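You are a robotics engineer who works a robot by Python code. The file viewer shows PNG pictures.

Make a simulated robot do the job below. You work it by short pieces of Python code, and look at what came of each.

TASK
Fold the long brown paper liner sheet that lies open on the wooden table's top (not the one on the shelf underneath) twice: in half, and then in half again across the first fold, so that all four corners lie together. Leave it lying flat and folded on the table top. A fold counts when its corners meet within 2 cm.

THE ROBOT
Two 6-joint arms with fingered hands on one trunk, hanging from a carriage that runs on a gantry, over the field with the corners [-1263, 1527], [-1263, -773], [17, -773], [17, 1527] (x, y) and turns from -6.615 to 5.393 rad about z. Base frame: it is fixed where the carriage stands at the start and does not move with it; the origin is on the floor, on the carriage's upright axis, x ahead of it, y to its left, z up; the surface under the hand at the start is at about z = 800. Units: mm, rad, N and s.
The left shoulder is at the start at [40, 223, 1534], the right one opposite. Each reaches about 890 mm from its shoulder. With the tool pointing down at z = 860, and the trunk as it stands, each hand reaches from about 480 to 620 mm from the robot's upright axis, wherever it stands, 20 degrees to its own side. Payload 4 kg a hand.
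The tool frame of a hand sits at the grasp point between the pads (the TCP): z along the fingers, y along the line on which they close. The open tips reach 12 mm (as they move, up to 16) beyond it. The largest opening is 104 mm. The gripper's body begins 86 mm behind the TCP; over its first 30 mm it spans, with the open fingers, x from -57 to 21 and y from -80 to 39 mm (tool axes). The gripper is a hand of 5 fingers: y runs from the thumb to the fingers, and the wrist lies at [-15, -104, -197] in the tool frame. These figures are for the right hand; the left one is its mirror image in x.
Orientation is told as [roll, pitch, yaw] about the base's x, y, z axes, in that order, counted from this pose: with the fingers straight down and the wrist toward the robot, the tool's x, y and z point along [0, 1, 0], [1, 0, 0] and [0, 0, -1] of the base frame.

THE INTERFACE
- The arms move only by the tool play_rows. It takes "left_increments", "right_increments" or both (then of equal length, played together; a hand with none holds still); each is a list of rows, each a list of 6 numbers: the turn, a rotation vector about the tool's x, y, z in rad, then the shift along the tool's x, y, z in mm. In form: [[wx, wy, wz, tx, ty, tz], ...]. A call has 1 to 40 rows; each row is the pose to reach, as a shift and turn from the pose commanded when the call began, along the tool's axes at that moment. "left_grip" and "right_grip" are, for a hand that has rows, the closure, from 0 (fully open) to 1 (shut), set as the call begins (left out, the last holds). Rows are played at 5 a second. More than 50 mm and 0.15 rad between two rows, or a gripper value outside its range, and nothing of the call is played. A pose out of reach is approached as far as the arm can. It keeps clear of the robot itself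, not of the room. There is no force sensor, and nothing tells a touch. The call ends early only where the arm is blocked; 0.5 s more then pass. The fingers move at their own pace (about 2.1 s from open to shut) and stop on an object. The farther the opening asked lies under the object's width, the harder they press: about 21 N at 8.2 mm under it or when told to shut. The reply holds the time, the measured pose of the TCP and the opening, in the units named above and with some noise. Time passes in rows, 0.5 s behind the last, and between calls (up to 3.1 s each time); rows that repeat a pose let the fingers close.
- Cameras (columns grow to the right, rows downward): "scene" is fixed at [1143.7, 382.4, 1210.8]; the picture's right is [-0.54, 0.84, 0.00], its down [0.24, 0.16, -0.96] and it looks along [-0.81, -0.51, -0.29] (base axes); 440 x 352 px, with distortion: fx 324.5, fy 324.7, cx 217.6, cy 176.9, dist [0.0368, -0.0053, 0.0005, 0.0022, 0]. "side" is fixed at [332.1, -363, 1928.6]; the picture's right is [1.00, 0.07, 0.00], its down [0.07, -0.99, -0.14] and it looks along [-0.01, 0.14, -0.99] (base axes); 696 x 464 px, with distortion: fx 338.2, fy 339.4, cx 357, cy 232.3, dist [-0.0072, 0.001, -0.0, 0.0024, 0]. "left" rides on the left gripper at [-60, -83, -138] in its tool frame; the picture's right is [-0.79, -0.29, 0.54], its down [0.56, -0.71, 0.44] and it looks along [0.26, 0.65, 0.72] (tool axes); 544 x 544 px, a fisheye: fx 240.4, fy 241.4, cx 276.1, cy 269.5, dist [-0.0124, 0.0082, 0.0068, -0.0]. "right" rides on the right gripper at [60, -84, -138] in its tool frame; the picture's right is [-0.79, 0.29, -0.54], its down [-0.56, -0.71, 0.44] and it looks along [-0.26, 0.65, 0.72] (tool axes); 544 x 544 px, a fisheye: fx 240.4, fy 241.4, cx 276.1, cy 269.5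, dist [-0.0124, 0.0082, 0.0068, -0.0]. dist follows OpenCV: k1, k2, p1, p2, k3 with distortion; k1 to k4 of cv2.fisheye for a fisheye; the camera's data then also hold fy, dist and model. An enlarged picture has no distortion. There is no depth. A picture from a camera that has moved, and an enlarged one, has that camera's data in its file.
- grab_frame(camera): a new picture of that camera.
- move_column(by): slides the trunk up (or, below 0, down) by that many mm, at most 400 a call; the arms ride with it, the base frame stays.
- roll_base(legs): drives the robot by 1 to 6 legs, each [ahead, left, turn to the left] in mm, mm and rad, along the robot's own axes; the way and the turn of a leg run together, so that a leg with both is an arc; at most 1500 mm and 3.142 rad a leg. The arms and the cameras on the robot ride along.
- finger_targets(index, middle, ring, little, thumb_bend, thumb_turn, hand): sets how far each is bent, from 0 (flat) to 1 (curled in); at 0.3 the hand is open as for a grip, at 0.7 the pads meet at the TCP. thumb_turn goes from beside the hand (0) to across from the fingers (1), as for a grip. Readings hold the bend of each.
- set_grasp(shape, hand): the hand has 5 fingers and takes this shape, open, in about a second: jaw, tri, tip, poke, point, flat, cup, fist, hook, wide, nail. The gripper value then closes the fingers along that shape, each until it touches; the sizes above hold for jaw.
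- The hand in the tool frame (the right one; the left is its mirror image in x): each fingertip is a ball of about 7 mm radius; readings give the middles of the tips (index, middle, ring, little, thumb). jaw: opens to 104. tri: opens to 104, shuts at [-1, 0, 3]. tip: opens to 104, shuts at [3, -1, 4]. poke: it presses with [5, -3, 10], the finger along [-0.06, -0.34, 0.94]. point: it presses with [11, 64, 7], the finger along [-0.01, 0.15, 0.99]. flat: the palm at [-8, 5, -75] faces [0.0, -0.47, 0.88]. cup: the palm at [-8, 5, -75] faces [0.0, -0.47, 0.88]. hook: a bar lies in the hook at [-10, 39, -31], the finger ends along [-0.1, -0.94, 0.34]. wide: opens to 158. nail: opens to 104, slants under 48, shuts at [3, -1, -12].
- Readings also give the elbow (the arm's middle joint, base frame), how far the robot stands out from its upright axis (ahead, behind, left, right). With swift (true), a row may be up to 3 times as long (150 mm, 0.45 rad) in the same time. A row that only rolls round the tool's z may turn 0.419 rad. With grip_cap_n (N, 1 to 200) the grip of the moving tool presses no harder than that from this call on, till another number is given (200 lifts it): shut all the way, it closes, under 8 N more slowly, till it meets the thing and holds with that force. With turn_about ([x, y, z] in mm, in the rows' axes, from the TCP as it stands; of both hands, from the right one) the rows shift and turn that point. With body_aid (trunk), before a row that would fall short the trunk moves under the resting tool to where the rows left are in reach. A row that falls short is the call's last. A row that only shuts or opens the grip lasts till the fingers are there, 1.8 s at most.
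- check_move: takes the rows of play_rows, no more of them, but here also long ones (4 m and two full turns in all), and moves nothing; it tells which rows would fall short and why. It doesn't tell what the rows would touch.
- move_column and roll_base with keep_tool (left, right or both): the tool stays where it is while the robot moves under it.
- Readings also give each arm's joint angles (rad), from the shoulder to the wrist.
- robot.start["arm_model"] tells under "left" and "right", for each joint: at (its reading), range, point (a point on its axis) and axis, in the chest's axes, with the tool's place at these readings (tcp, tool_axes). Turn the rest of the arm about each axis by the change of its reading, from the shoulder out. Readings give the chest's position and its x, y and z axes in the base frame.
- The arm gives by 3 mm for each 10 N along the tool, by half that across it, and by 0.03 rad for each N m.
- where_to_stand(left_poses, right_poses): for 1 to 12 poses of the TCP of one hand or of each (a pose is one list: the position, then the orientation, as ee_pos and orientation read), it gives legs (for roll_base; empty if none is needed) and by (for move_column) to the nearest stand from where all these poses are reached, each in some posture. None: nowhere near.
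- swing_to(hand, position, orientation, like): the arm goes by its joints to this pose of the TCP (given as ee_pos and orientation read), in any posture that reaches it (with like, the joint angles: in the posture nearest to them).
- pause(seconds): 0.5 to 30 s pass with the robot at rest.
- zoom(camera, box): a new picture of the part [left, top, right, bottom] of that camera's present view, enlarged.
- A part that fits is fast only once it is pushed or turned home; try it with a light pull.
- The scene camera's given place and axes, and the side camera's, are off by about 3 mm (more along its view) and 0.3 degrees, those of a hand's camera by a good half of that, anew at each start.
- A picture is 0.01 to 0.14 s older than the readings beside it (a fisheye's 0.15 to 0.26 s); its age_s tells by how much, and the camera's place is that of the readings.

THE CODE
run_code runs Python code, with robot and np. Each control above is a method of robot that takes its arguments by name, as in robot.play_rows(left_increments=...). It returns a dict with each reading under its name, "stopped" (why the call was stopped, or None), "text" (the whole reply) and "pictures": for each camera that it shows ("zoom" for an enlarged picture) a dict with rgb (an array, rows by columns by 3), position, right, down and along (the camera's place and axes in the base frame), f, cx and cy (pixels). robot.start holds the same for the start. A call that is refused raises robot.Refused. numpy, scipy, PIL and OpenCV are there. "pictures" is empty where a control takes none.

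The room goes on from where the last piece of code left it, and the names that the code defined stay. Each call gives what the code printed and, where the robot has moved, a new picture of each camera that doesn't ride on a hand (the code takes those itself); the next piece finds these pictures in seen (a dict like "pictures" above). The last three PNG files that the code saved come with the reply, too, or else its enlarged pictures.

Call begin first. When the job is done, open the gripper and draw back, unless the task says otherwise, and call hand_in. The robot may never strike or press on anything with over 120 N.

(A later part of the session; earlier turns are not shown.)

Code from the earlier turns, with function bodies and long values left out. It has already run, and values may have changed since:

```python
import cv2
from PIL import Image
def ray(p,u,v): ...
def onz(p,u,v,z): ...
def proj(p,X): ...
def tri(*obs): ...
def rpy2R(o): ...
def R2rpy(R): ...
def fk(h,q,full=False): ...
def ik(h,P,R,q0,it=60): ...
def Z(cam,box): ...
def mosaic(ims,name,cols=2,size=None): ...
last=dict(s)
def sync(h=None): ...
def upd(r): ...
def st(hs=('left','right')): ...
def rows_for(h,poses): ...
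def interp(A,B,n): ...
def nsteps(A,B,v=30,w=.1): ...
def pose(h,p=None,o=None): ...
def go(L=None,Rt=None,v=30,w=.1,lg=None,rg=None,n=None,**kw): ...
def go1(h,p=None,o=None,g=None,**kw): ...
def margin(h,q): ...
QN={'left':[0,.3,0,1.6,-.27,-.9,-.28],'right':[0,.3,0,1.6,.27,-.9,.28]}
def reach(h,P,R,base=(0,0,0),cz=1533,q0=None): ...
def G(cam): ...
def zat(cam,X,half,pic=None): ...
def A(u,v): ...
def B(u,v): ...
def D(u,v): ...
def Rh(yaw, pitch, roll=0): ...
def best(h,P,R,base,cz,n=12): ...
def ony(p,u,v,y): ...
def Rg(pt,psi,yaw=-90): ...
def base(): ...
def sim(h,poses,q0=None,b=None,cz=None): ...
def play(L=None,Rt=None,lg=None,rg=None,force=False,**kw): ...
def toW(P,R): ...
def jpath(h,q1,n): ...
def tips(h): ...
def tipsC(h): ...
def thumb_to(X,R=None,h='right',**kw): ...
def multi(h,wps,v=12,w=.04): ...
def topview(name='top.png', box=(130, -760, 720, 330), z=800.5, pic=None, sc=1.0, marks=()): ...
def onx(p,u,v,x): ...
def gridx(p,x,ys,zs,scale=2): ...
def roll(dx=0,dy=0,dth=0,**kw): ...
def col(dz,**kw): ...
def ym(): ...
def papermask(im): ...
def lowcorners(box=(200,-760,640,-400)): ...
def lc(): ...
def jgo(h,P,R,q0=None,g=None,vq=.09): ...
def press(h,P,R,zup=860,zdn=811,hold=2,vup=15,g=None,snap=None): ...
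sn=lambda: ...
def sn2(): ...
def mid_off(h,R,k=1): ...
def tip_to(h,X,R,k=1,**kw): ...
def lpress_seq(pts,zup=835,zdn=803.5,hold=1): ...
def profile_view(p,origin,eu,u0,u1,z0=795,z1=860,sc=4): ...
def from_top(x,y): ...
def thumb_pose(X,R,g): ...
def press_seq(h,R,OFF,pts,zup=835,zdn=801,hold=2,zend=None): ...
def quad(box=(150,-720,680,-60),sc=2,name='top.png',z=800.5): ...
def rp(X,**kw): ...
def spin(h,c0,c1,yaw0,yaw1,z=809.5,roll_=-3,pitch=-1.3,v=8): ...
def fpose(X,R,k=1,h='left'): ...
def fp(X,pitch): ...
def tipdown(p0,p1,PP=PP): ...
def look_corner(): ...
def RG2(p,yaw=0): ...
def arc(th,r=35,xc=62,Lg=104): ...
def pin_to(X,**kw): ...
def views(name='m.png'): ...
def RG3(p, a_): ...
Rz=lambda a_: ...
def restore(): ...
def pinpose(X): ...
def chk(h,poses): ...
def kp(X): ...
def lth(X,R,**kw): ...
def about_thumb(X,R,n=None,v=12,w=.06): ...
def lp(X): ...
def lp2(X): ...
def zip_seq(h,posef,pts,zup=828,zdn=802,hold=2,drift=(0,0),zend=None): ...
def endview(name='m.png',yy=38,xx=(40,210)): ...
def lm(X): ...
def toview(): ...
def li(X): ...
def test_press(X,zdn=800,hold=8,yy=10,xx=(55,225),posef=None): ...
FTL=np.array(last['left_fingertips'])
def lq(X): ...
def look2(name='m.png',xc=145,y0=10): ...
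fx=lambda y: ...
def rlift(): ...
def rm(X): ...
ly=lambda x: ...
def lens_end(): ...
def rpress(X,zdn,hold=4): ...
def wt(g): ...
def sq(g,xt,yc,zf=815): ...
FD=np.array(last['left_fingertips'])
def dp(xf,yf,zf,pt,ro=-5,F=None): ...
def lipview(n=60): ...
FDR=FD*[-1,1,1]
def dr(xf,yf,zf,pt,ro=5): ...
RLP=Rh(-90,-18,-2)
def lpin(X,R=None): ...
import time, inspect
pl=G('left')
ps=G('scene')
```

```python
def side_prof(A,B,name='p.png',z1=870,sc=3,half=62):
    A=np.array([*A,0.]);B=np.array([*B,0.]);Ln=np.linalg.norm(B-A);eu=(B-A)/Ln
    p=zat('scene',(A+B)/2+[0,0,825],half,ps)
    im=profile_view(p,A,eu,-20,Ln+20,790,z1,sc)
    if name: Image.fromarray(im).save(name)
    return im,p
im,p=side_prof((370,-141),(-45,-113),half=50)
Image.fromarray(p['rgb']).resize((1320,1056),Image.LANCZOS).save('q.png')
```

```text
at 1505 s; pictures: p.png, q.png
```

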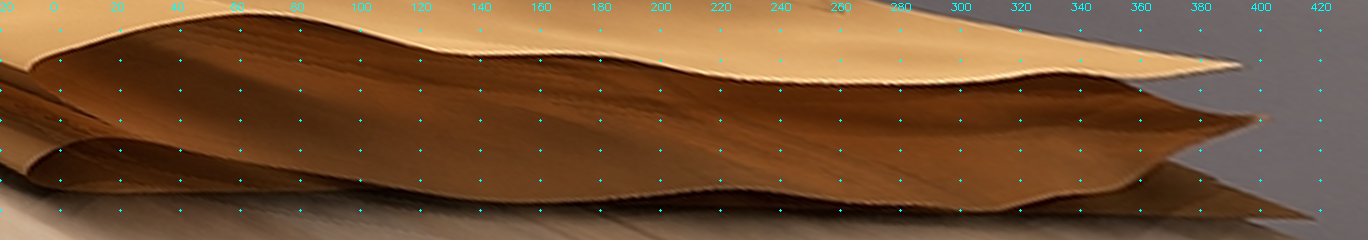

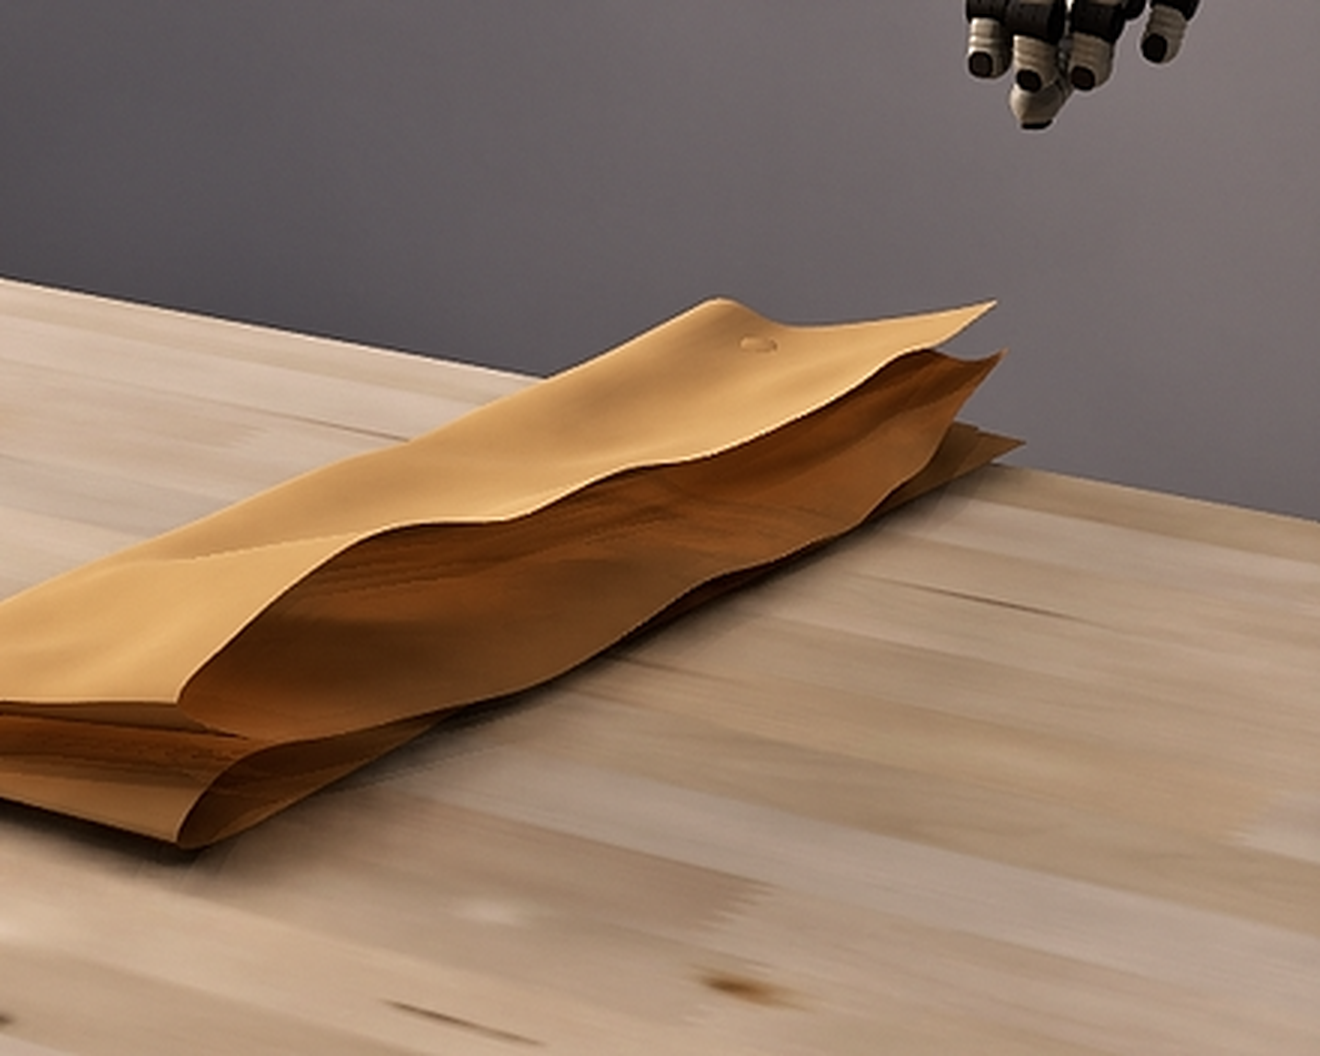

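```python
import scipy.sparse as sps, scipy.sparse.linalg as spl
class Sheet:
    def __init__(S,pat=0,Lg=55.,t=1.0,ks=3000.,NI=40,NJ=12,ey=50.):
        S.NI,S.NJ=NI,NJ;S.a=842/NI;S.b=248/NJ;S.t=t;S.ks=ks;S.ey=np.radians(ey)
        I,J=np.meshgrid(np.arange(NI+1),np.arange(NJ+1),indexing='ij');S.I=I=I.ravel();S.J=J=J.ravel()
        ix=lambda i,j:i*(NJ+1)+j;S.ix=ix;F=[];FC=[]
        for i in range(NI):
            for j in range(NJ):
                d={0:0,1:1,2:(i+j)%2,3:(i+j+1)%2}[pat]
                p,q,r,s_=ix(i,j),ix(i+1,j),ix(i+1,j+1),ix(i,j+1)
                F+=[(p,q,r),(p,r,s_)] if d==0 else [(p,q,s_),(q,r,s_)];FC+=[(i,j)]*2
        S.F=F=np.array(F);FC=np.array(FC);hi,hj=NI//2,NJ//2
        he={}
        for f in F:
            for k in range(3): he[(f[k],f[(k+1)%3])]=f[(k+2)%3]
        S.E=np.array(sorted({tuple(sorted(e)) for e in he}))
        S.H=H=np.array([(a,b,he[(a,b)],he[(b,a)]) for a,b in S.E if (a,b) in he and (b,a) in he])
        X0=np.c_[I*S.a,J*S.b,0*I];S.l0=np.linalg.norm(X0[S.E[:,0]]-X0[S.E[:,1]],axis=1)
        S.kh=np.linalg.norm(X0[H[:,0]]-X0[H[:,1]],axis=1)**2/(S.a*S.b)   # B=1
        S.m=np.bincount(F.ravel(),minlength=len(I))*S.a*S.b/6/Lg**3
        S.u=abs(I-hi);S.v=abs(J-hj)
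        zb=np.where(I<hi,0,np.where(I>hi,1,.5));z=np.where(J<hj,zb,np.where(J>hj,3-zb,1.5))*t
        S.X=np.c_[-S.u*S.a,S.v*S.b,z].astype(float);S.X[(I>hi)&(J==hj),1]+=.5
        lay=lambda i,j:np.where(j<hj,np.where(i<hi,0,1),np.where(i<hi,3,2))
        S.FL=lay(FC[:,0],FC[:,1]);S.fu=np.where(FC[:,0]<hi,hi-1-FC[:,0],FC[:,0]-hi);S.fv=np.where(FC[:,1]<hj,hj-1-FC[:,1],FC[:,1]-hj)
        n=np.cross(S.X[F[:,1]]-S.X[F[:,0]],S.X[F[:,2]]-S.X[F[:,0]]);S.fs=np.sign(n[:,2])
        S.ls=[S.fs[S.FL==l][0] for l in range(4)]
        S.LV=[np.unique(F[S.FL==l]) for l in range(4)]
        cv=[];cf=[];cs=[]
        for l in range(3):
            for A,B,sg in((l+1,l,1),(l,l+1,-1)):
                fb=np.nonzero(S.FL==B)[0]
                for v in np.setdiff1d(S.LV[A],S.LV[B]):
                    dd=(S.fu[fb]+.5-S.u[v])**2+(S.fv[fb]+.5-S.v[v])**2
                    cv.append(v);cf.append(fb[np.argsort(dd,kind='stable')[:8]]);cs.append(sg)
        S.cv,S.cf,S.cs=np.array(cv),np.array(cf),np.array(cs)
        S.th0=np.zeros(len(H));th=S.ang(S.X)[0];big=abs(th)>2;S.th0[big]=np.sign(th[big])*(np.pi-S.ey-.05);S.big=big
        S.up=1;S.pins=[]
    def setline(S,l,u=None,v=None,deg=0,rng=(0,99)):  # deg>0: mountain seen from above (unflipped)
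        a,b=S.H[:,0],S.H[:,1];m=np.isin(a,S.LV[l])&np.isin(b,S.LV[l])&~S.big
        if u is not None: m&=(S.u[a]==u)&(S.u[b]==u)&(np.minimum(S.v[a],S.v[b])>=rng[0])&(np.maximum(S.v[a],S.v[b])<=rng[1])
        else: m&=(S.v[a]==v)&(S.v[b]==v)&(np.minimum(S.u[a],S.u[b])>=rng[0])&(np.maximum(S.u[a],S.u[b])<=rng[1])
        S.th0[m]=np.radians(deg)*S.ls[l]
    def ang(S,X,grad=False):
        a,b,c,d=[X[S.H[:,k]] for k in range(4)];e=b-a;le=np.linalg.norm(e,axis=1)
        N1=np.cross(e,c-a);N2=np.cross(d-a,e);A1=np.linalg.norm(N1,axis=1);A2=np.linalg.norm(N2,axis=1)
        n1=N1/A1[:,None];n2=N2/A2[:,None]
        th=np.arctan2((np.cross(n1,n2)*e).sum(1)/le,(n1*n2).sum(1))
        if not grad: return th,None
        g1=n1*(le/A1)[:,None];g2=n2*(le/A2)[:,None];t1=(((c-a)*e).sum(1)/le**2)[:,None];t2=(((d-a)*e).sum(1)/le**2)[:,None]
        return th,np.stack([(1-t1)*g1+(1-t2)*g2,t1*g1+t2*g2,-g1,-g2],1)
    def find(S,X):
        T=X[S.F[S.cf]];p=X[S.cv][:,None];e1=T[:,:,1]-T[:,:,0];e2=T[:,:,2]-T[:,:,0];r=p-T[:,:,0]
        N=np.cross(e1,e2);nn=(N*N).sum(-1);b1=(np.cross(r,e2)*N).sum(-1)/nn;b2=(np.cross(e1,r)*N).sum(-1)/nn
        B=np.stack([1-b1-b2,b1,b2],-1);out=-B.min(-1);k=out.argmin(1);R=np.arange(len(k));ok=out[R,k]<.45
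        S.act=(S.cv[ok],S.cf[R,k][ok],S.cs[ok])
    def res(S,X,grad=False):
        rs=[];Js=[];n3=X.size
        def add(r,idx,g):
            rs.append(r)
            if grad:
                m,k=idx.shape;Js.append(sps.csr_matrix((g.ravel(),(np.repeat(np.arange(m),3*k),(idx[:,:,None]*3+np.arange(3)).ravel())),shape=(m,n3)))
        d=X[S.E[:,1]]-X[S.E[:,0]];l=np.linalg.norm(d,axis=1);w=np.sqrt(S.ks)/S.a;d=d/l[:,None]*w
        add(w*(l-S.l0),S.E,np.stack([-d,d],1))
        th,g=S.ang(X,grad);w=np.sqrt(S.kh);S.dth=(th-S.th0+np.pi)%(2*np.pi)-np.pi
        add(w*S.dth,S.H,g*w[:,None,None] if grad else None)
        wc=.5;v,f,sg=S.act;T=X[S.F[f]];e1=T[:,1]-T[:,0];e2=T[:,2]-T[:,0];r=X[v]-T[:,0];N=np.cross(e1,e2);nn=(N*N).sum(1)
        n=N/np.sqrt(nn)[:,None]*(S.fs[f]*sg)[:,None];c=(n*r).sum(1)-S.t;m=c<0
        b1=(np.cross(r,e2)*N).sum(1)/nn;b2=(np.cross(e1,r)*N).sum(1)/nn;B=np.c_[np.ones(len(v)),-(1-b1-b2),-b1,-b2]
        add(wc*c[m],np.c_[v,S.F[f]][m],wc*B[m][:,:,None]*n[m][:,None])
        m=np.nonzero(X[:,2]*S.up<0)[0];ez=np.array([0,0,1.]);add(wc*X[m,2],m[:,None],np.tile(wc*ez,(len(m),1,1)))
        for vs,zz in S.pins:
            m=np.array([q for q in vs if X[q,2]*S.up>zz],int);add(.1*(X[m,2]-zz*S.up),m[:,None],np.tile(.1*ez,(len(m),1,1)))
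        r=np.concatenate(rs);En=.5*r@r+S.up*S.m@X[:,2]
        return (En,r,sps.vstack(Js)) if grad else En
    def solve(S,it=200,tol=.01):
        X=S.X;lam=1e-3;Id=sps.identity(X.size,format='csc');q=0
        for k in range(it):
            S.find(X);En,r,Jm=S.res(X,True);g=Jm.T@r;g[2::3]+=S.up*S.m;Hh=(Jm.T@Jm).tocsc()
            for tr in range(8):
                lu=spl.splu(Hh+lam*Id,permc_spec='MMD_AT_PLUS_A',diag_pivot_thresh=0,options=dict(SymmetricMode=True))
                dx=-lu.solve(g).reshape(-1,3);Xn=X+dx
                for c_ in range(2):
                    E2,r2,J2=S.res(Xn,True);g2=J2.T@r2;g2[2::3]+=S.up*S.m;Xt=Xn-.7*lu.solve(g2+lam*(Xn-X).ravel()).reshape(-1,3)
                    E3=S.res(Xt)
                    if E3<E2: Xn=Xt;E2=E3
                    else: break
                if E2<En: lam=max(lam/2,2e-6);break
                lam*=4
            else: break
            mv=abs(Xn-X).max();X=Xn;q=q+1 if mv<tol else 0
            if q>5: break
        S.X=X;S.En=En;return k
    def edge(S,l): 
        v=S.LV[l][S.v[S.LV[l]]==S.NJ//2];return S.X[v[np.argsort(S.u[v])]]
    def rep(S,n=''):
        C=np.array([S.edge(l)[-1] for l in range(4)]);D=np.linalg.norm(C[:,None]-C[None],axis=2).max();z=S.X[:,2]*S.up
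        print(n,'E %.2f corner z'%S.En,(C[:,2]*S.up).round(),'D3 %.0f Dxy %.0f'%(D,np.linalg.norm((C[:,None]-C[None])[...,:2],axis=2).max()),'zmax %.0f p95 %.0f mean %.1f'%(z.max(),np.percentile(z,95),z.mean()),'lens-end gap %.0f'%np.linalg.norm(S.edge(0)[0]-S.edge(3)[0]))
    def draw(S,n=''):
        im=np.full((150,1250,3),255,np.uint8);cols=[(0,0,0),(0,0,255),(0,160,0),(255,0,0)];x0=S.X[:,0].max();y0=S.X[:,1].min()
        for l in range(4):
            e=S.edge(l);cv2.polylines(im,[np.int32(np.c_[(x0-e[:,0])*2+10,140-e[:,2]*S.up*2])],False,cols[l],1,cv2.LINE_AA)
            v=S.LV[l][S.u[S.LV[l]]==S.NI//2];e=S.X[v[np.argsort(S.v[v])]]
            cv2.polylines(im,[np.int32(np.c_[(e[:,1]-y0)*2+920,140-e[:,2]*S.up*2])],False,cols[l],1,cv2.LINE_AA)
        for z in range(0,70,10): cv2.line(im,(0,140-2*z),(6,140-2*z),(0,0,0),1)
        cv2.putText(im,n,(500,14),0,.5,(0,0,0),1);return im
t0=time.time();S=Sheet(0,55);print(S.solve(120),time.time()-t0);S.rep();Image.fromarray(S.draw()).save('s.png')
```

```text
30 3.0119879245758057
 E 17.30 corner z [-0.  1.  2.  3.] D3 11 Dxy 11 zmax 20 p95 12 mean 4.1 lens-end gap 20
at 1505 s; pictures: s.png
```

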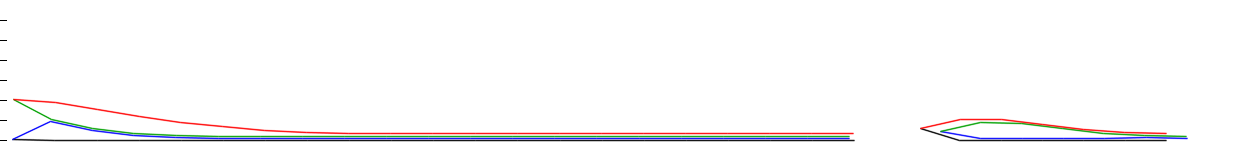

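```python
ims=[];t0=time.time()
for pat,Lg in [(0,75),(0,90),(2,75),(2,90),(1,90)]:
    S=Sheet(pat,Lg);k=S.solve(120);S.rep(f'pat{pat} Lg{Lg} it{k}');ims.append(S.draw(f'pat{pat} Lg{Lg}'))
Image.fromarray(np.vstack(ims)).save('s.png');print(time.time()-t0)
```

```text
pat0 Lg75 it44 E 13.12 corner z [-0.  1.  4.  8.] D3 15 Dxy 13 zmax 30 p95 20 mean 7.7 lens-end gap 25
pat0 Lg90 it65 E 10.17 corner z [-0.  1. 66. 63.] D3 68 Dxy 29 zmax 84 p95 66 mean 20.7 lens-end gap 85
pat2 Lg75 it39 E 12.66 corner z [-0.  1.  2.  9.] D3 16 Dxy 13 zmax 33 p95 23 mean 8.0 lens-end gap 29
pat2 Lg90 it64 E 9.79 corner z [-0.  1. 58. 68.] D3 76 Dxy 35 zmax 87 p95 69 mean 20.9 lens-end gap 88
pat1 Lg90 it61 E 10.01 corner z [-0.  1. 48. 75.] D3 84 Dxy 39 zmax 88 p95 71 mean 20.7 lens-end gap 89
19.8452365398407
at 1505 s; pictures: s.png
```

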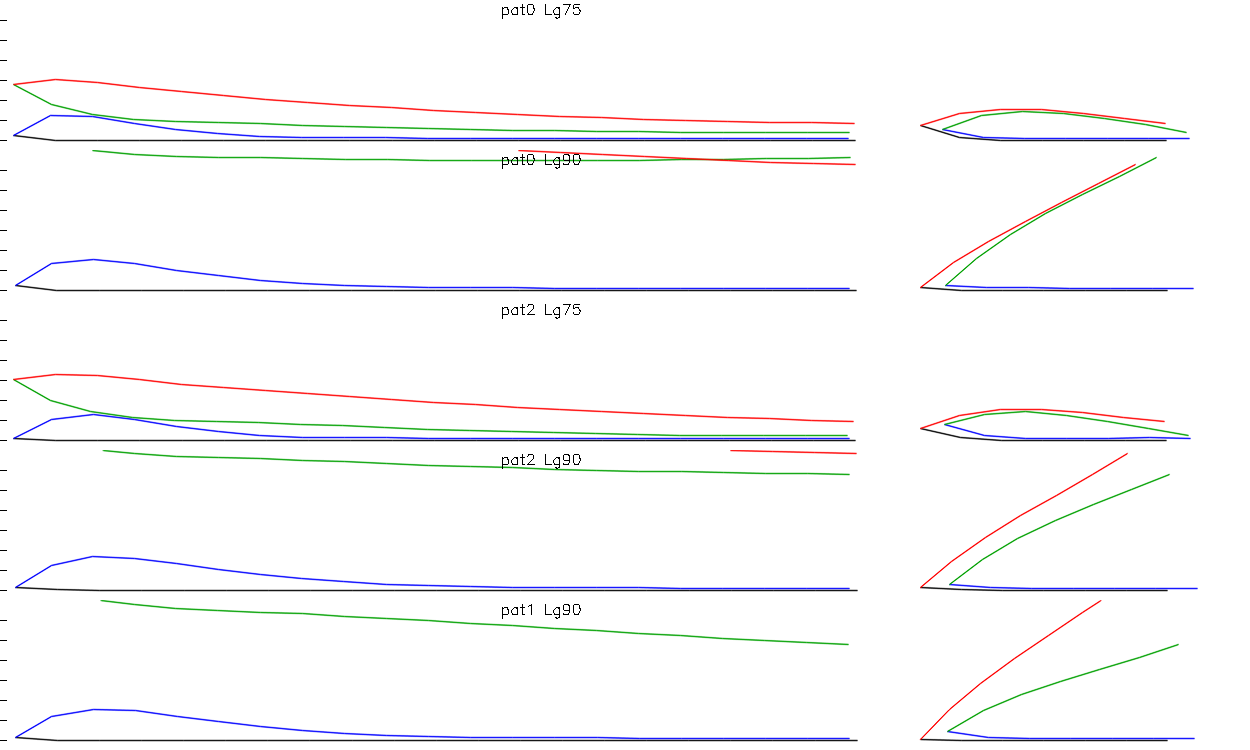

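```python
import copy
def marks(S):
    for l in (2,3):
        S.setline(l,v=1,deg=45,rng=(15,20));S.setline(l,v=2,deg=-30,rng=(14,20));S.setline(l,v=4,deg=-12,rng=(17,20))
    S.setline(3,u=3,deg=20,rng=(3,6));S.setline(3,u=6,deg=-12,rng=(3,6))
def lip(S,deg,u=19):
    for l in range(4): S.setline(l,u=u,deg=deg)
def lipv(S,deg,rng,v=5):
    for l in range(4): S.setline(l,v=v,deg=deg,rng=rng)
def rollset(S,ls,deg=48):
    for l in ls: S.setline(l,v=1,deg=deg if l>=2 else -deg)
def flip(S):
    S.up=-1;S.X=S.X-[0,0,S.X[:,2].max()]
ims=[];t0=time.time()
def run(n,f,pat=0,Lg=81):
    S=Sheet(pat,Lg);f(S);k=S.solve(150);S.rep(f'{n} it{k}');ims.append(S.draw(n));return S
run('pristine',lambda S:0)
run('marks',marks)
run('marks+flip',lambda S:(marks(S),flip(S)))
run('marks+lip30',lambda S:(marks(S),lip(S,30)))
run('marks+roll flap',lambda S:(marks(S),rollset(S,(2,3))))
run('marks+roll base',lambda S:(marks(S),rollset(S,(0,1))))
run('marks+edge lip',lambda S:(marks(S),lipv(S,30,(0,5))))
Image.fromarray(np.vstack(ims)).save('s.png');print(time.time()-t0)
```

```text
pristine it56 E 12.01 corner z [-0.  1. 35. 36.] D3 39 Dxy 18 zmax 58 p95 41 mean 14.2 lens-end gap 55
marks it54 E 12.57 corner z [-0.  1. 22. 28.] D3 32 Dxy 18 zmax 54 p95 38 mean 12.1 lens-end gap 45
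marks+flip it38 E 12.88 corner z [26.  1.  0.  0.] D3 27 Dxy 15 zmax 47 p95 32 mean 11.0 lens-end gap 42
marks+lip30 it46 E 14.26 corner z [ 0.  3. 19. 33.] D3 36 Dxy 19 zmax 56 p95 39 mean 12.7 lens-end gap 46
marks+roll flap it31 E 7.90 corner z [-0.  1.  3.  9.] D3 17 Dxy 15 zmax 28 p95 18 mean 6.0 lens-end gap 25
marks+roll base it38 E 9.17 corner z [-0.  1.  3.  4.] D3 12 Dxy 11 zmax 23 p95 19 mean 6.3 lens-end gap 21
marks+edge lip it55 E 14.45 corner z [-0.  1. 22. 28.] D3 32 Dxy 17 zmax 53 p95 39 mean 12.3 lens-end gap 47
25.450935125350952
at 1505 s; pictures: s.png
```

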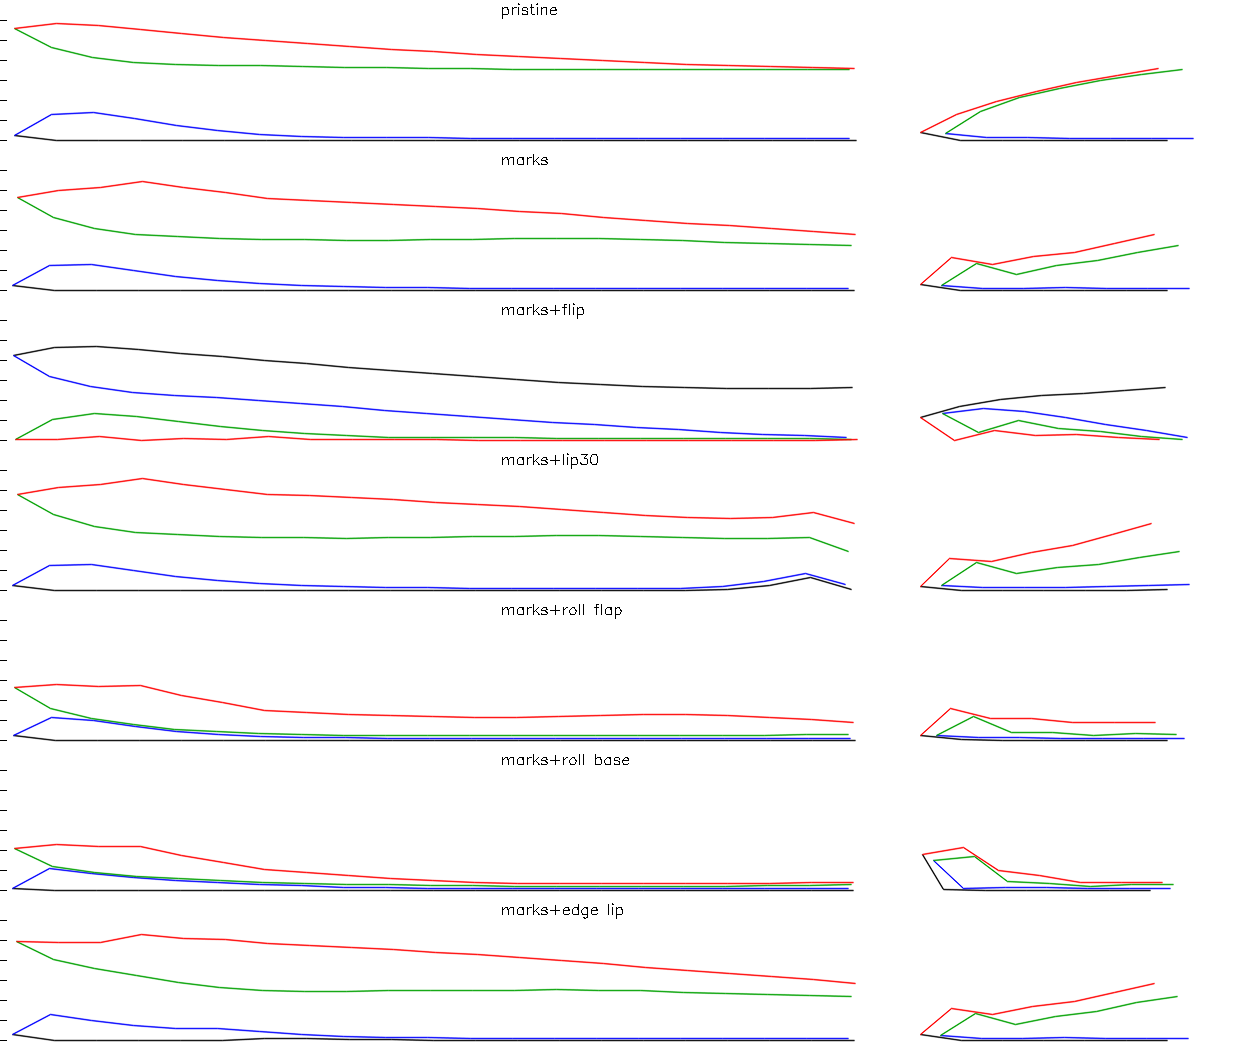

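```python
go1('left',(-150,-105,900),v=25);go1('left',(-150,-105,785),v=20)
robot.pause(seconds=.5)
c=G('left');print(c['position'])
p=zat('left',(-46,-176,815),75,c)
im=profile_view(p,(-47,-100,0),np.array([0,-1.,0]),0,160,790,865,8)
Image.fromarray(im).save('p.png');Image.fromarray(p['rgb']).resize((1000,1000),Image.LANCZOS).save('q.png')
```

```text
[-307.2 -153.7  841.4]
at 1509 s; pictures: scene, side, p.png, q.png
```

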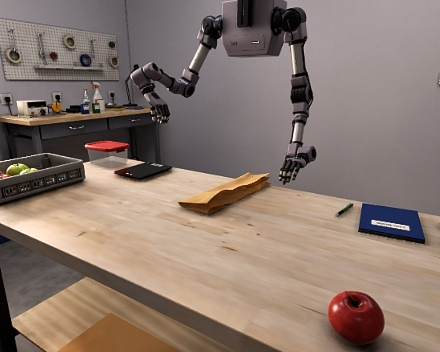

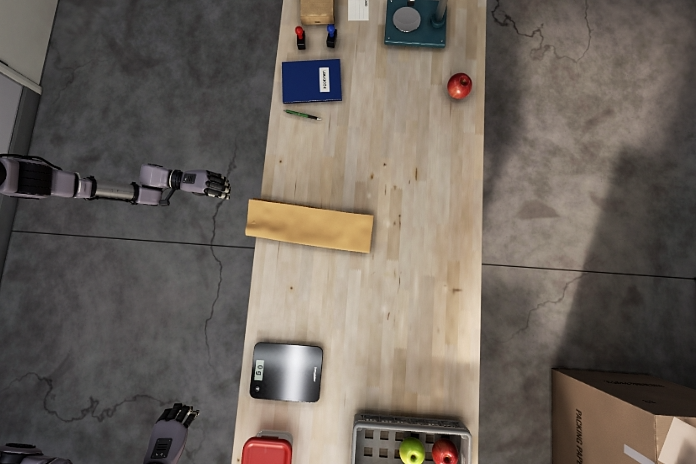

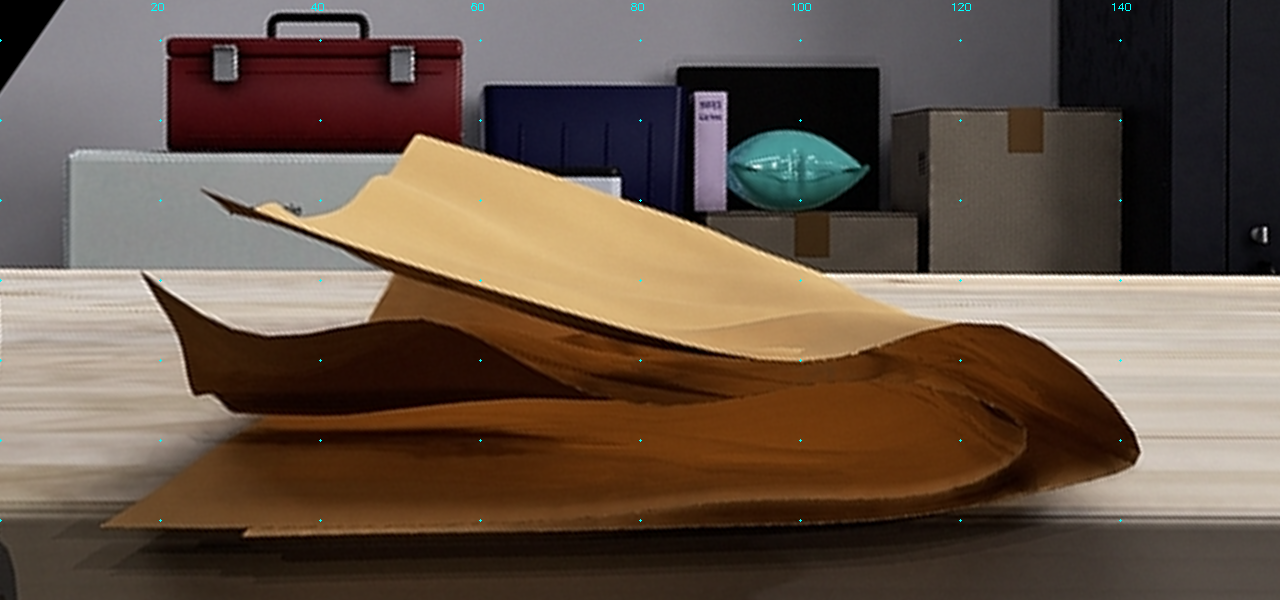

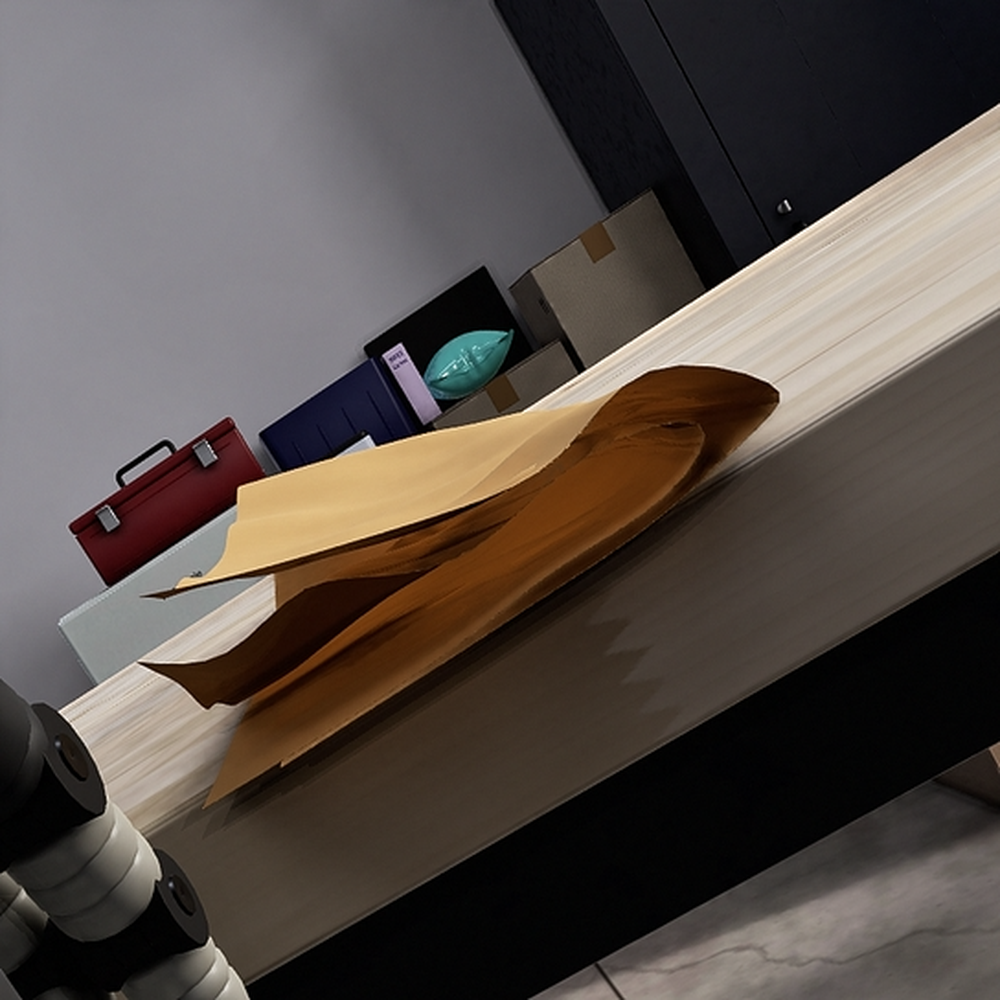

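```python
def marks(S):
    S.setline(3,v=1,deg=50,rng=(16,20));S.setline(3,v=2,deg=-28,rng=(14,20));S.setline(3,v=3,deg=-18,rng=(12,20));S.setline(3,v=4,deg=-6,rng=(10,20))
    S.setline(2,v=1,deg=45,rng=(16,20));S.setline(2,v=2,deg=-10,rng=(16,20));S.setline(2,v=3,deg=-25,rng=(17,20));S.setline(2,v=4,deg=25,rng=(18,20));S.setline(2,v=5,deg=-40,rng=(18,20))
    S.setline(2,u=16,deg=-15,rng=(3,6));S.setline(2,u=18,deg=-18,rng=(3,6))
    S.setline(3,u=3,deg=25,rng=(3,6));S.setline(3,u=6,deg=-15,rng=(3,6))
def spine(S,do,di):
    a,b=S.H[:,0],S.H[:,1];m=S.big&(S.v[a]==0)&(S.v[b]==0);inner=(S.I[a]+S.I[b])>S.NI
    S.th0[m&inner]=np.sign(S.th0[m&inner])*np.radians(180-di);S.th0[m&~inner]=np.sign(S.th0[m&~inner])*np.radians(180-do)
def now(S): marks(S);spine(S,60,48)
def rs(S,ls,deg,rng=(0,99)):
    for l in ls: S.setline(l,v=1,deg=deg if l>=2 else -deg,rng=rng)
ims=[]
run('now',now,Lg=79)
run('flip',lambda S:(now(S),flip(S)),Lg=79)
run('base set 45',lambda S:(now(S),rs(S,(0,1),45)),Lg=79)
run('base set 25',lambda S:(now(S),rs(S,(0,1),25)),Lg=79)
run('outer base set 45',lambda S:(now(S),rs(S,(0,),45)),Lg=79)
run('flip+set45',lambda S:(now(S),rs(S,(0,1),45),flip(S)),Lg=79)
run('flip+set25',lambda S:(now(S),rs(S,(0,1),25),flip(S)),Lg=79)
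run('flip+outer45',lambda S:(now(S),rs(S,(0,),45),flip(S)),Lg=79)
run('base set 45 open half',lambda S:(now(S),rs(S,(0,1),45,(10,20))),Lg=79)
Image.fromarray(np.vstack(ims)).save('s.png')
```

```text
now it46 E 13.72 corner z [-0.  1. 15. 35.] D3 39 Dxy 19 zmax 56 p95 40 mean 11.3 lens-end gap 43
flip it52 E 14.36 corner z [32.  4. -0.  1.] D3 33 Dxy 16 zmax 46 p95 32 mean 11.2 lens-end gap 41
base set 45 it29 E 10.03 corner z [-0.  1. 11. 11.] D3 16 Dxy 12 zmax 26 p95 20 mean 7.0 lens-end gap 22
base set 25 it29 E 11.04 corner z [-0.  1.  9. 20.] D3 23 Dxy 12 zmax 36 p95 24 mean 8.1 lens-end gap 26
outer base set 45 it38 E 12.93 corner z [-0.  1.  9. 24.] D3 26 Dxy 16 zmax 35 p95 25 mean 8.5 lens-end gap 26
flip+set45 it38 E 10.18 corner z [ 8.  6.  0. -0.] D3 13 Dxy 10 zmax 28 p95 19 mean 7.0 lens-end gap 26
flip+set25 it32 E 11.40 corner z [ 8.  5.  0. -0.] D3 13 Dxy 12 zmax 31 p95 20 mean 7.8 lens-end gap 28
flip+outer45 it26 E 13.11 corner z [ 7.  4.  0. -0.] D3 15 Dxy 15 zmax 33 p95 20 mean 7.8 lens-end gap 31
base set 45 open half it29 E 13.15 corner z [-0.  1. 10. 18.] D3 19 Dxy 14 zmax 37 p95 22 mean 8.0 lens-end gap 26
at 1509 s; pictures: s.png
```

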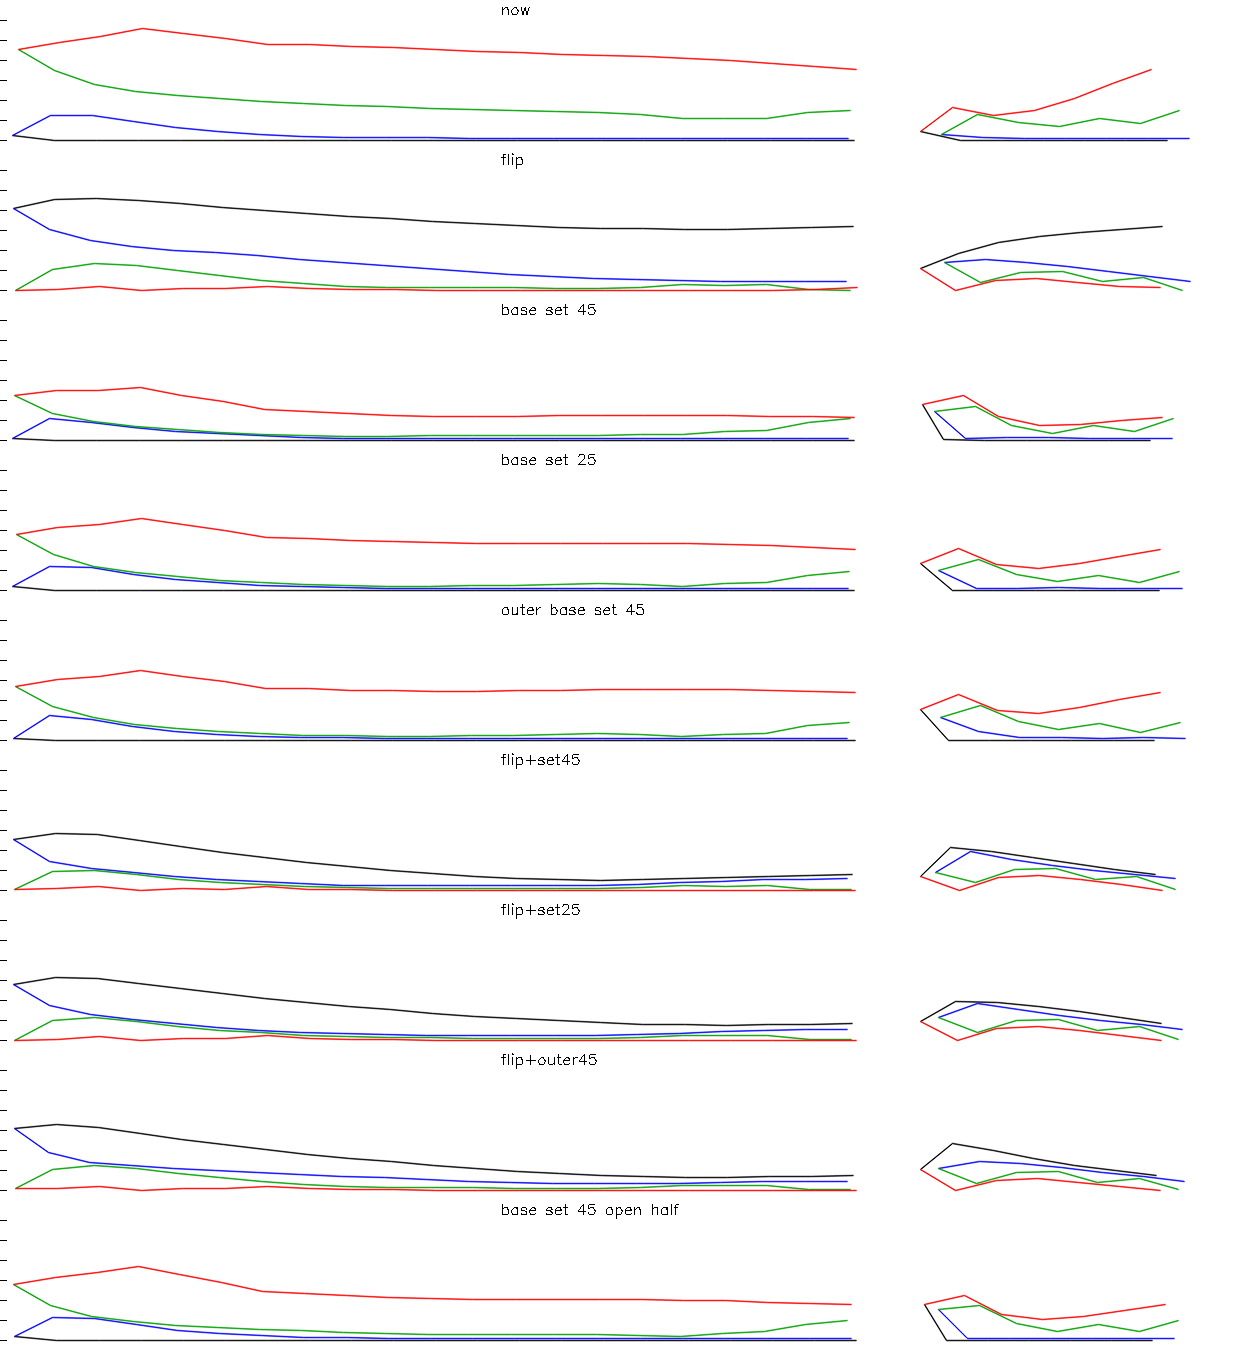

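```python
ims=[]
def rs2(S,ls,deg,rr):
    for r_ in rr: rs(S,ls,deg,r_)
for n,ls,dg,rr in [('open 4',(0,1),45,[(16,20)]),('both ends 4',(0,1),45,[(0,4),(16,20)]),('outer open 8',(0,),45,[(12,20)]),('outer open 12 30deg',(0,),30,[(8,20)]),('all 15',(0,1),15,[(0,20)]),('3 stations',(0,1),45,[(2,5),(9,12),(16,19)]),('lens 5',(0,1),45,[(0,5)]),('mid 4',(0,1),45,[(8,12)])]:
    run('flip '+n,lambda S:(now(S),rs2(S,ls,dg,rr),flip(S)),Lg=79)
Image.fromarray(np.vstack(ims)).save('s.png')
```

```text
flip open 4 it34 E 14.37 corner z [17.  5. -0.  1.] D3 20 Dxy 12 zmax 36 p95 25 mean 9.6 lens-end gap 31
flip both ends 4 it39 E 13.88 corner z [17.  5. -0. -0.] D3 20 Dxy 12 zmax 32 p95 25 mean 9.5 lens-end gap 29
flip outer open 8 it48 E 13.98 corner z [ 8.  4. -0.  1.] D3 14 Dxy 14 zmax 39 p95 27 mean 9.3 lens-end gap 36
flip outer open 12 30deg it33 E 13.62 corner z [ 7.  4. -0.  1.] D3 14 Dxy 14 zmax 38 p95 25 mean 8.8 lens-end gap 34
flip all 15 it39 E 12.43 corner z [13.  5. -0.  1.] D3 16 Dxy 13 zmax 33 p95 22 mean 8.5 lens-end gap 30
flip 3 stations it27 E 14.46 corner z [12.  6. -0. -0.] D3 15 Dxy 12 zmax 34 p95 21 mean 8.2 lens-end gap 31
flip lens 5 it36 E 13.60 corner z [28.  4. -0.  1.] D3 29 Dxy 15 zmax 33 p95 26 mean 9.8 lens-end gap 30
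flip mid 4 it36 E 14.50 corner z [21.  4. -0.  1.] D3 22 Dxy 14 zmax 39 p95 26 mean 9.3 lens-end gap 35
at 1509 s; pictures: s.png
```

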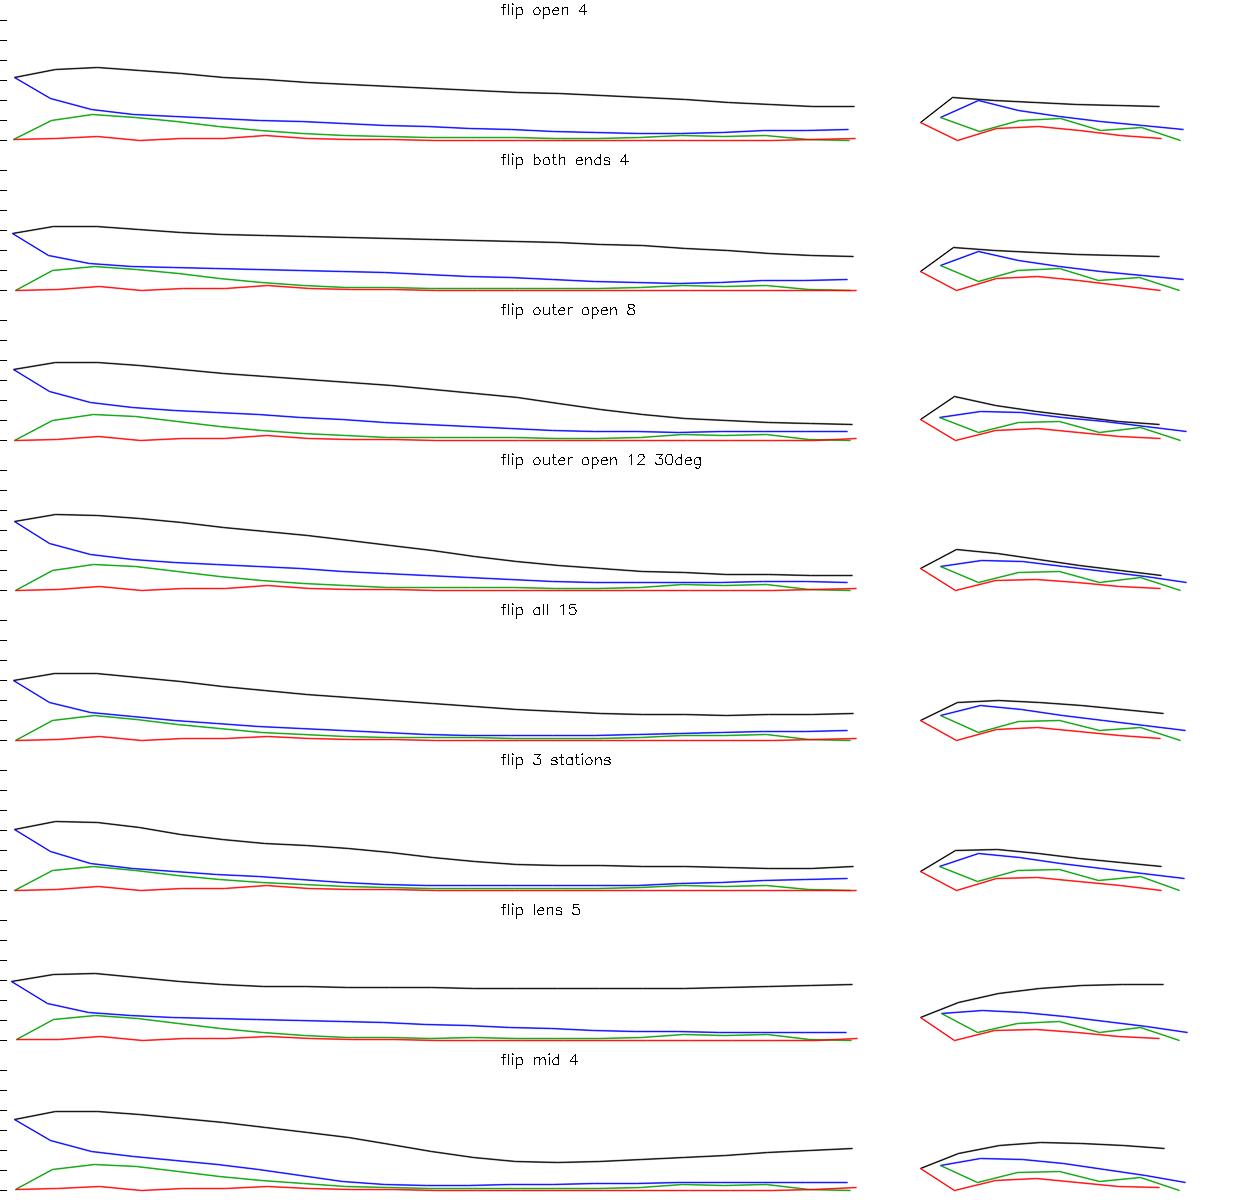

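```python
go1('left',(-150,-140,960),v=35)
roll(200,0,0);print(base())
jgo('left',(150,-190,930),Rh(-3.5,-0.7,-3),g=0)
st()
Q=quad((-120,-380,480,0));print(Q.round())
```

```text
((-299.9, -451.1, 0.014), 1467.4)
min z 919.0
left [ 150.2 -190.2  928.4] [-0.053 -0.015 -0.063] w 95.7 err [ 0.2 -0.2 -1.6] q [-0.098, 0.009, 0.0, 1.791, 0.11, -1.037, -0.077]
right [  94.8 -762.5 1007.4] [0.088 0.126 1.656] w 52.7 err [ 0.3  0.  -0.1] q [0.14, 0.419, 0.0, 1.817, 1.012, -1.937, -1.295]
[[   0. -143.]
 [ 372. -140.]
 [ 367. -267.]
 [ -53. -237.]]
at 1517 s; pictures: scene, side, top.png
```

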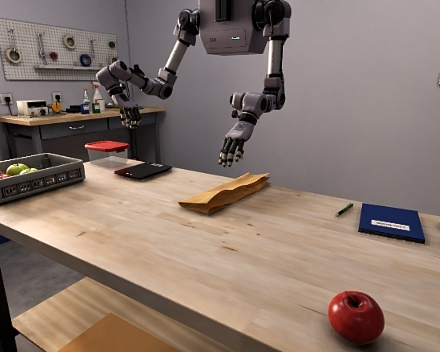

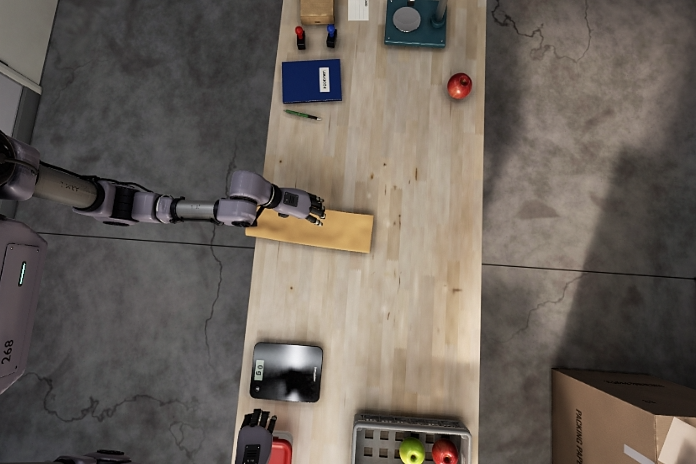

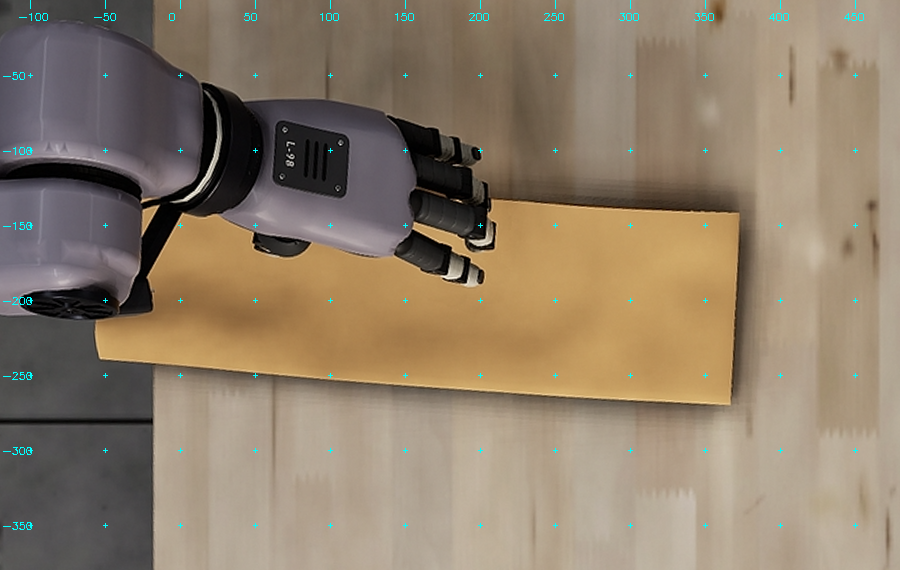

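```python
def slide(h,path,z=810.7,roll_=-3,pitch=-0.7,v=8):
    x,y,a=path[0]
    go1(h,(x,y,880),Rh(a,pitch,roll_),v=30,w=.13);go1(h,(x,y,820),v=10);go1(h,(x,y,z),v=3)
    print(tips(h)[:,2].round(1));w=[]
    for A,B in zip(path[:-1],path[1:]):
        A=np.array(A,float);B=np.array(B,float);n=max(1,int(abs(B[2]-A[2])/20))
        for t in np.arange(1,n+1)/n:
            C=A+(B-A)*t;w.append(((C[0],C[1],z),Rh(C[2],pitch,roll_)))
    pp=multi(h,w,v=v,w=.05)
    play(L=pp) if h=='left' else play(Rt=pp)
    print(tips(h)[:,2].round(1));x,y,a=path[-1]
    go1(h,(x,y,828),v=5);go1(h,(x,y,890),v=15)
print(chk('left',[((205,-200,811),Rh(-30,-.7,-3)),((205,-200,811),Rh(-90,-.7,-3)),((26,-200,811),Rh(-90,-.7,-3))])[:300])
slide('left',[(163,-193,-4),(205,-200,-25),(205,-200,-90),(26,-200,-90)])
go1('left',(-60,-60,960),Rh(-60,-5,0),v=30,w=.12)
im,raw=topview('top.png',(-120,-470,260,70),sc=2)
```

```text
left hand would fall short: row 2 (row 2: the arm is stretched; short by 1.0 mm and 0.297 rad; another posture of the arm reaches the last pose; with body_aid the robot looks for a place from which the rows are in reach)
left fingertips at the last pose, as now bent (base frame): [[14.0, -257.0, 809
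[810.9 809.6 811.1 829.1 809.5]
Traceback (most recent call last):
  File "code172", line 14, in <module>
    slide('left',[(163,-193,-4),(205,-200,-25),(205,-200,-90),(26,-200,-90)])
    ~~~~~^^^^^^^^^^^^^^^^^^^^^^^^^^^^^^^^^^^^^^^^^^^^^^^^^^^^^^^^^^^^^^^^^^^^
  File "code172", line 10, in slide
    play(L=pp) if h=='left' else play(Rt=pp)
    ~~~~^^^^^^
  File "code21", line 17, in play
    if 'fall short' in t and 'would fall short' in t: raise RuntimeError(t[:500])
                                                      ^^^^^^^^^^^^^^^^^^^^^^^^^^^
RuntimeError: left hand would fall short: row 28, 29, 30, 31, 32, 33, 34, 35 (row 28: the arm is stretched; short by 3.0 mm and 0.087 rad; another posture of the arm reaches the last pose; with body_aid the robot looks for a place from which the rows are in reach)
left fingertips at the last pose, as now bent (base frame): [[131.0, -257.0, 809.0], [152.0, -259.0, 806.0], [173.0, -259.0, 808.0], [198.0, -254.0, 826.0], [142.0, -140.0, 809.0]]
at 1523 s; pictures: scene, side
```

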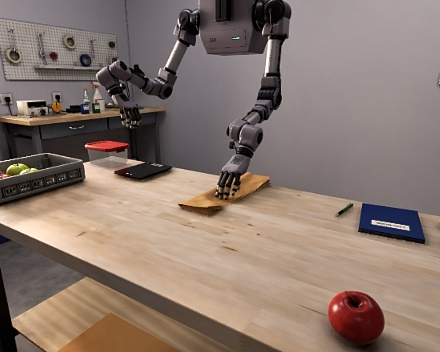

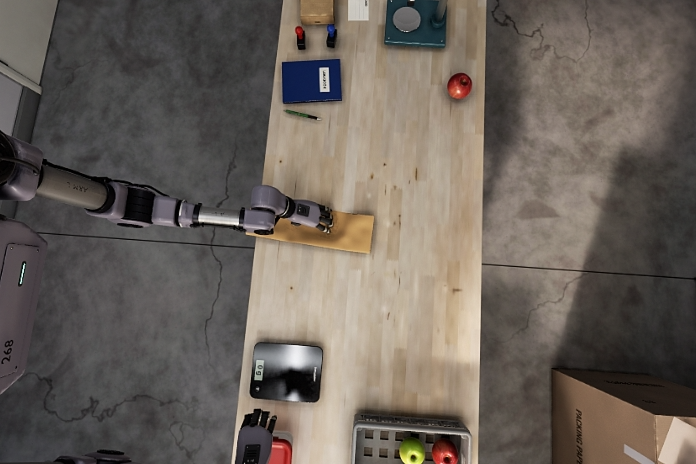

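```python
def slide2(h,path,z=810.7,roll_=-3,pitch=-0.7,v=8,up=True):
    w=[]
    for A,B in zip(path[:-1],path[1:]):
        A=np.array(A,float);B=np.array(B,float);n=max(1,int(abs(B[2]-A[2])/20))
        for t in np.arange(1,n+1)/n:
            C=A+(B-A)*t;w.append(((C[0],C[1],z),Rh(C[2],pitch,roll_)))
    pp=multi(h,w,v=v,w=.05)
    play(L=pp) if h=='left' else play(Rt=pp)
    print(tips(h)[:,2].round(1));x,y,a=path[-1]
    if up: go1(h,(x,y,828),v=5);go1(h,(x,y,890),v=15)
slide2('left',[(163,-193,-4),(172,-200,-20),(160,-200,-45),(112,-200,-72),(70,-200,-90),(26,-200,-90)])
go1('left',(-100,-100,960),Rh(-60,-5,0),v=30,w=.12)
im,raw=topview('top.png',(-120,-470,260,70),sc=2)
```

```text
[810.  808.7 810.3 828.4 808.9]
at 1537 s; pictures: scene, side, top.png
```

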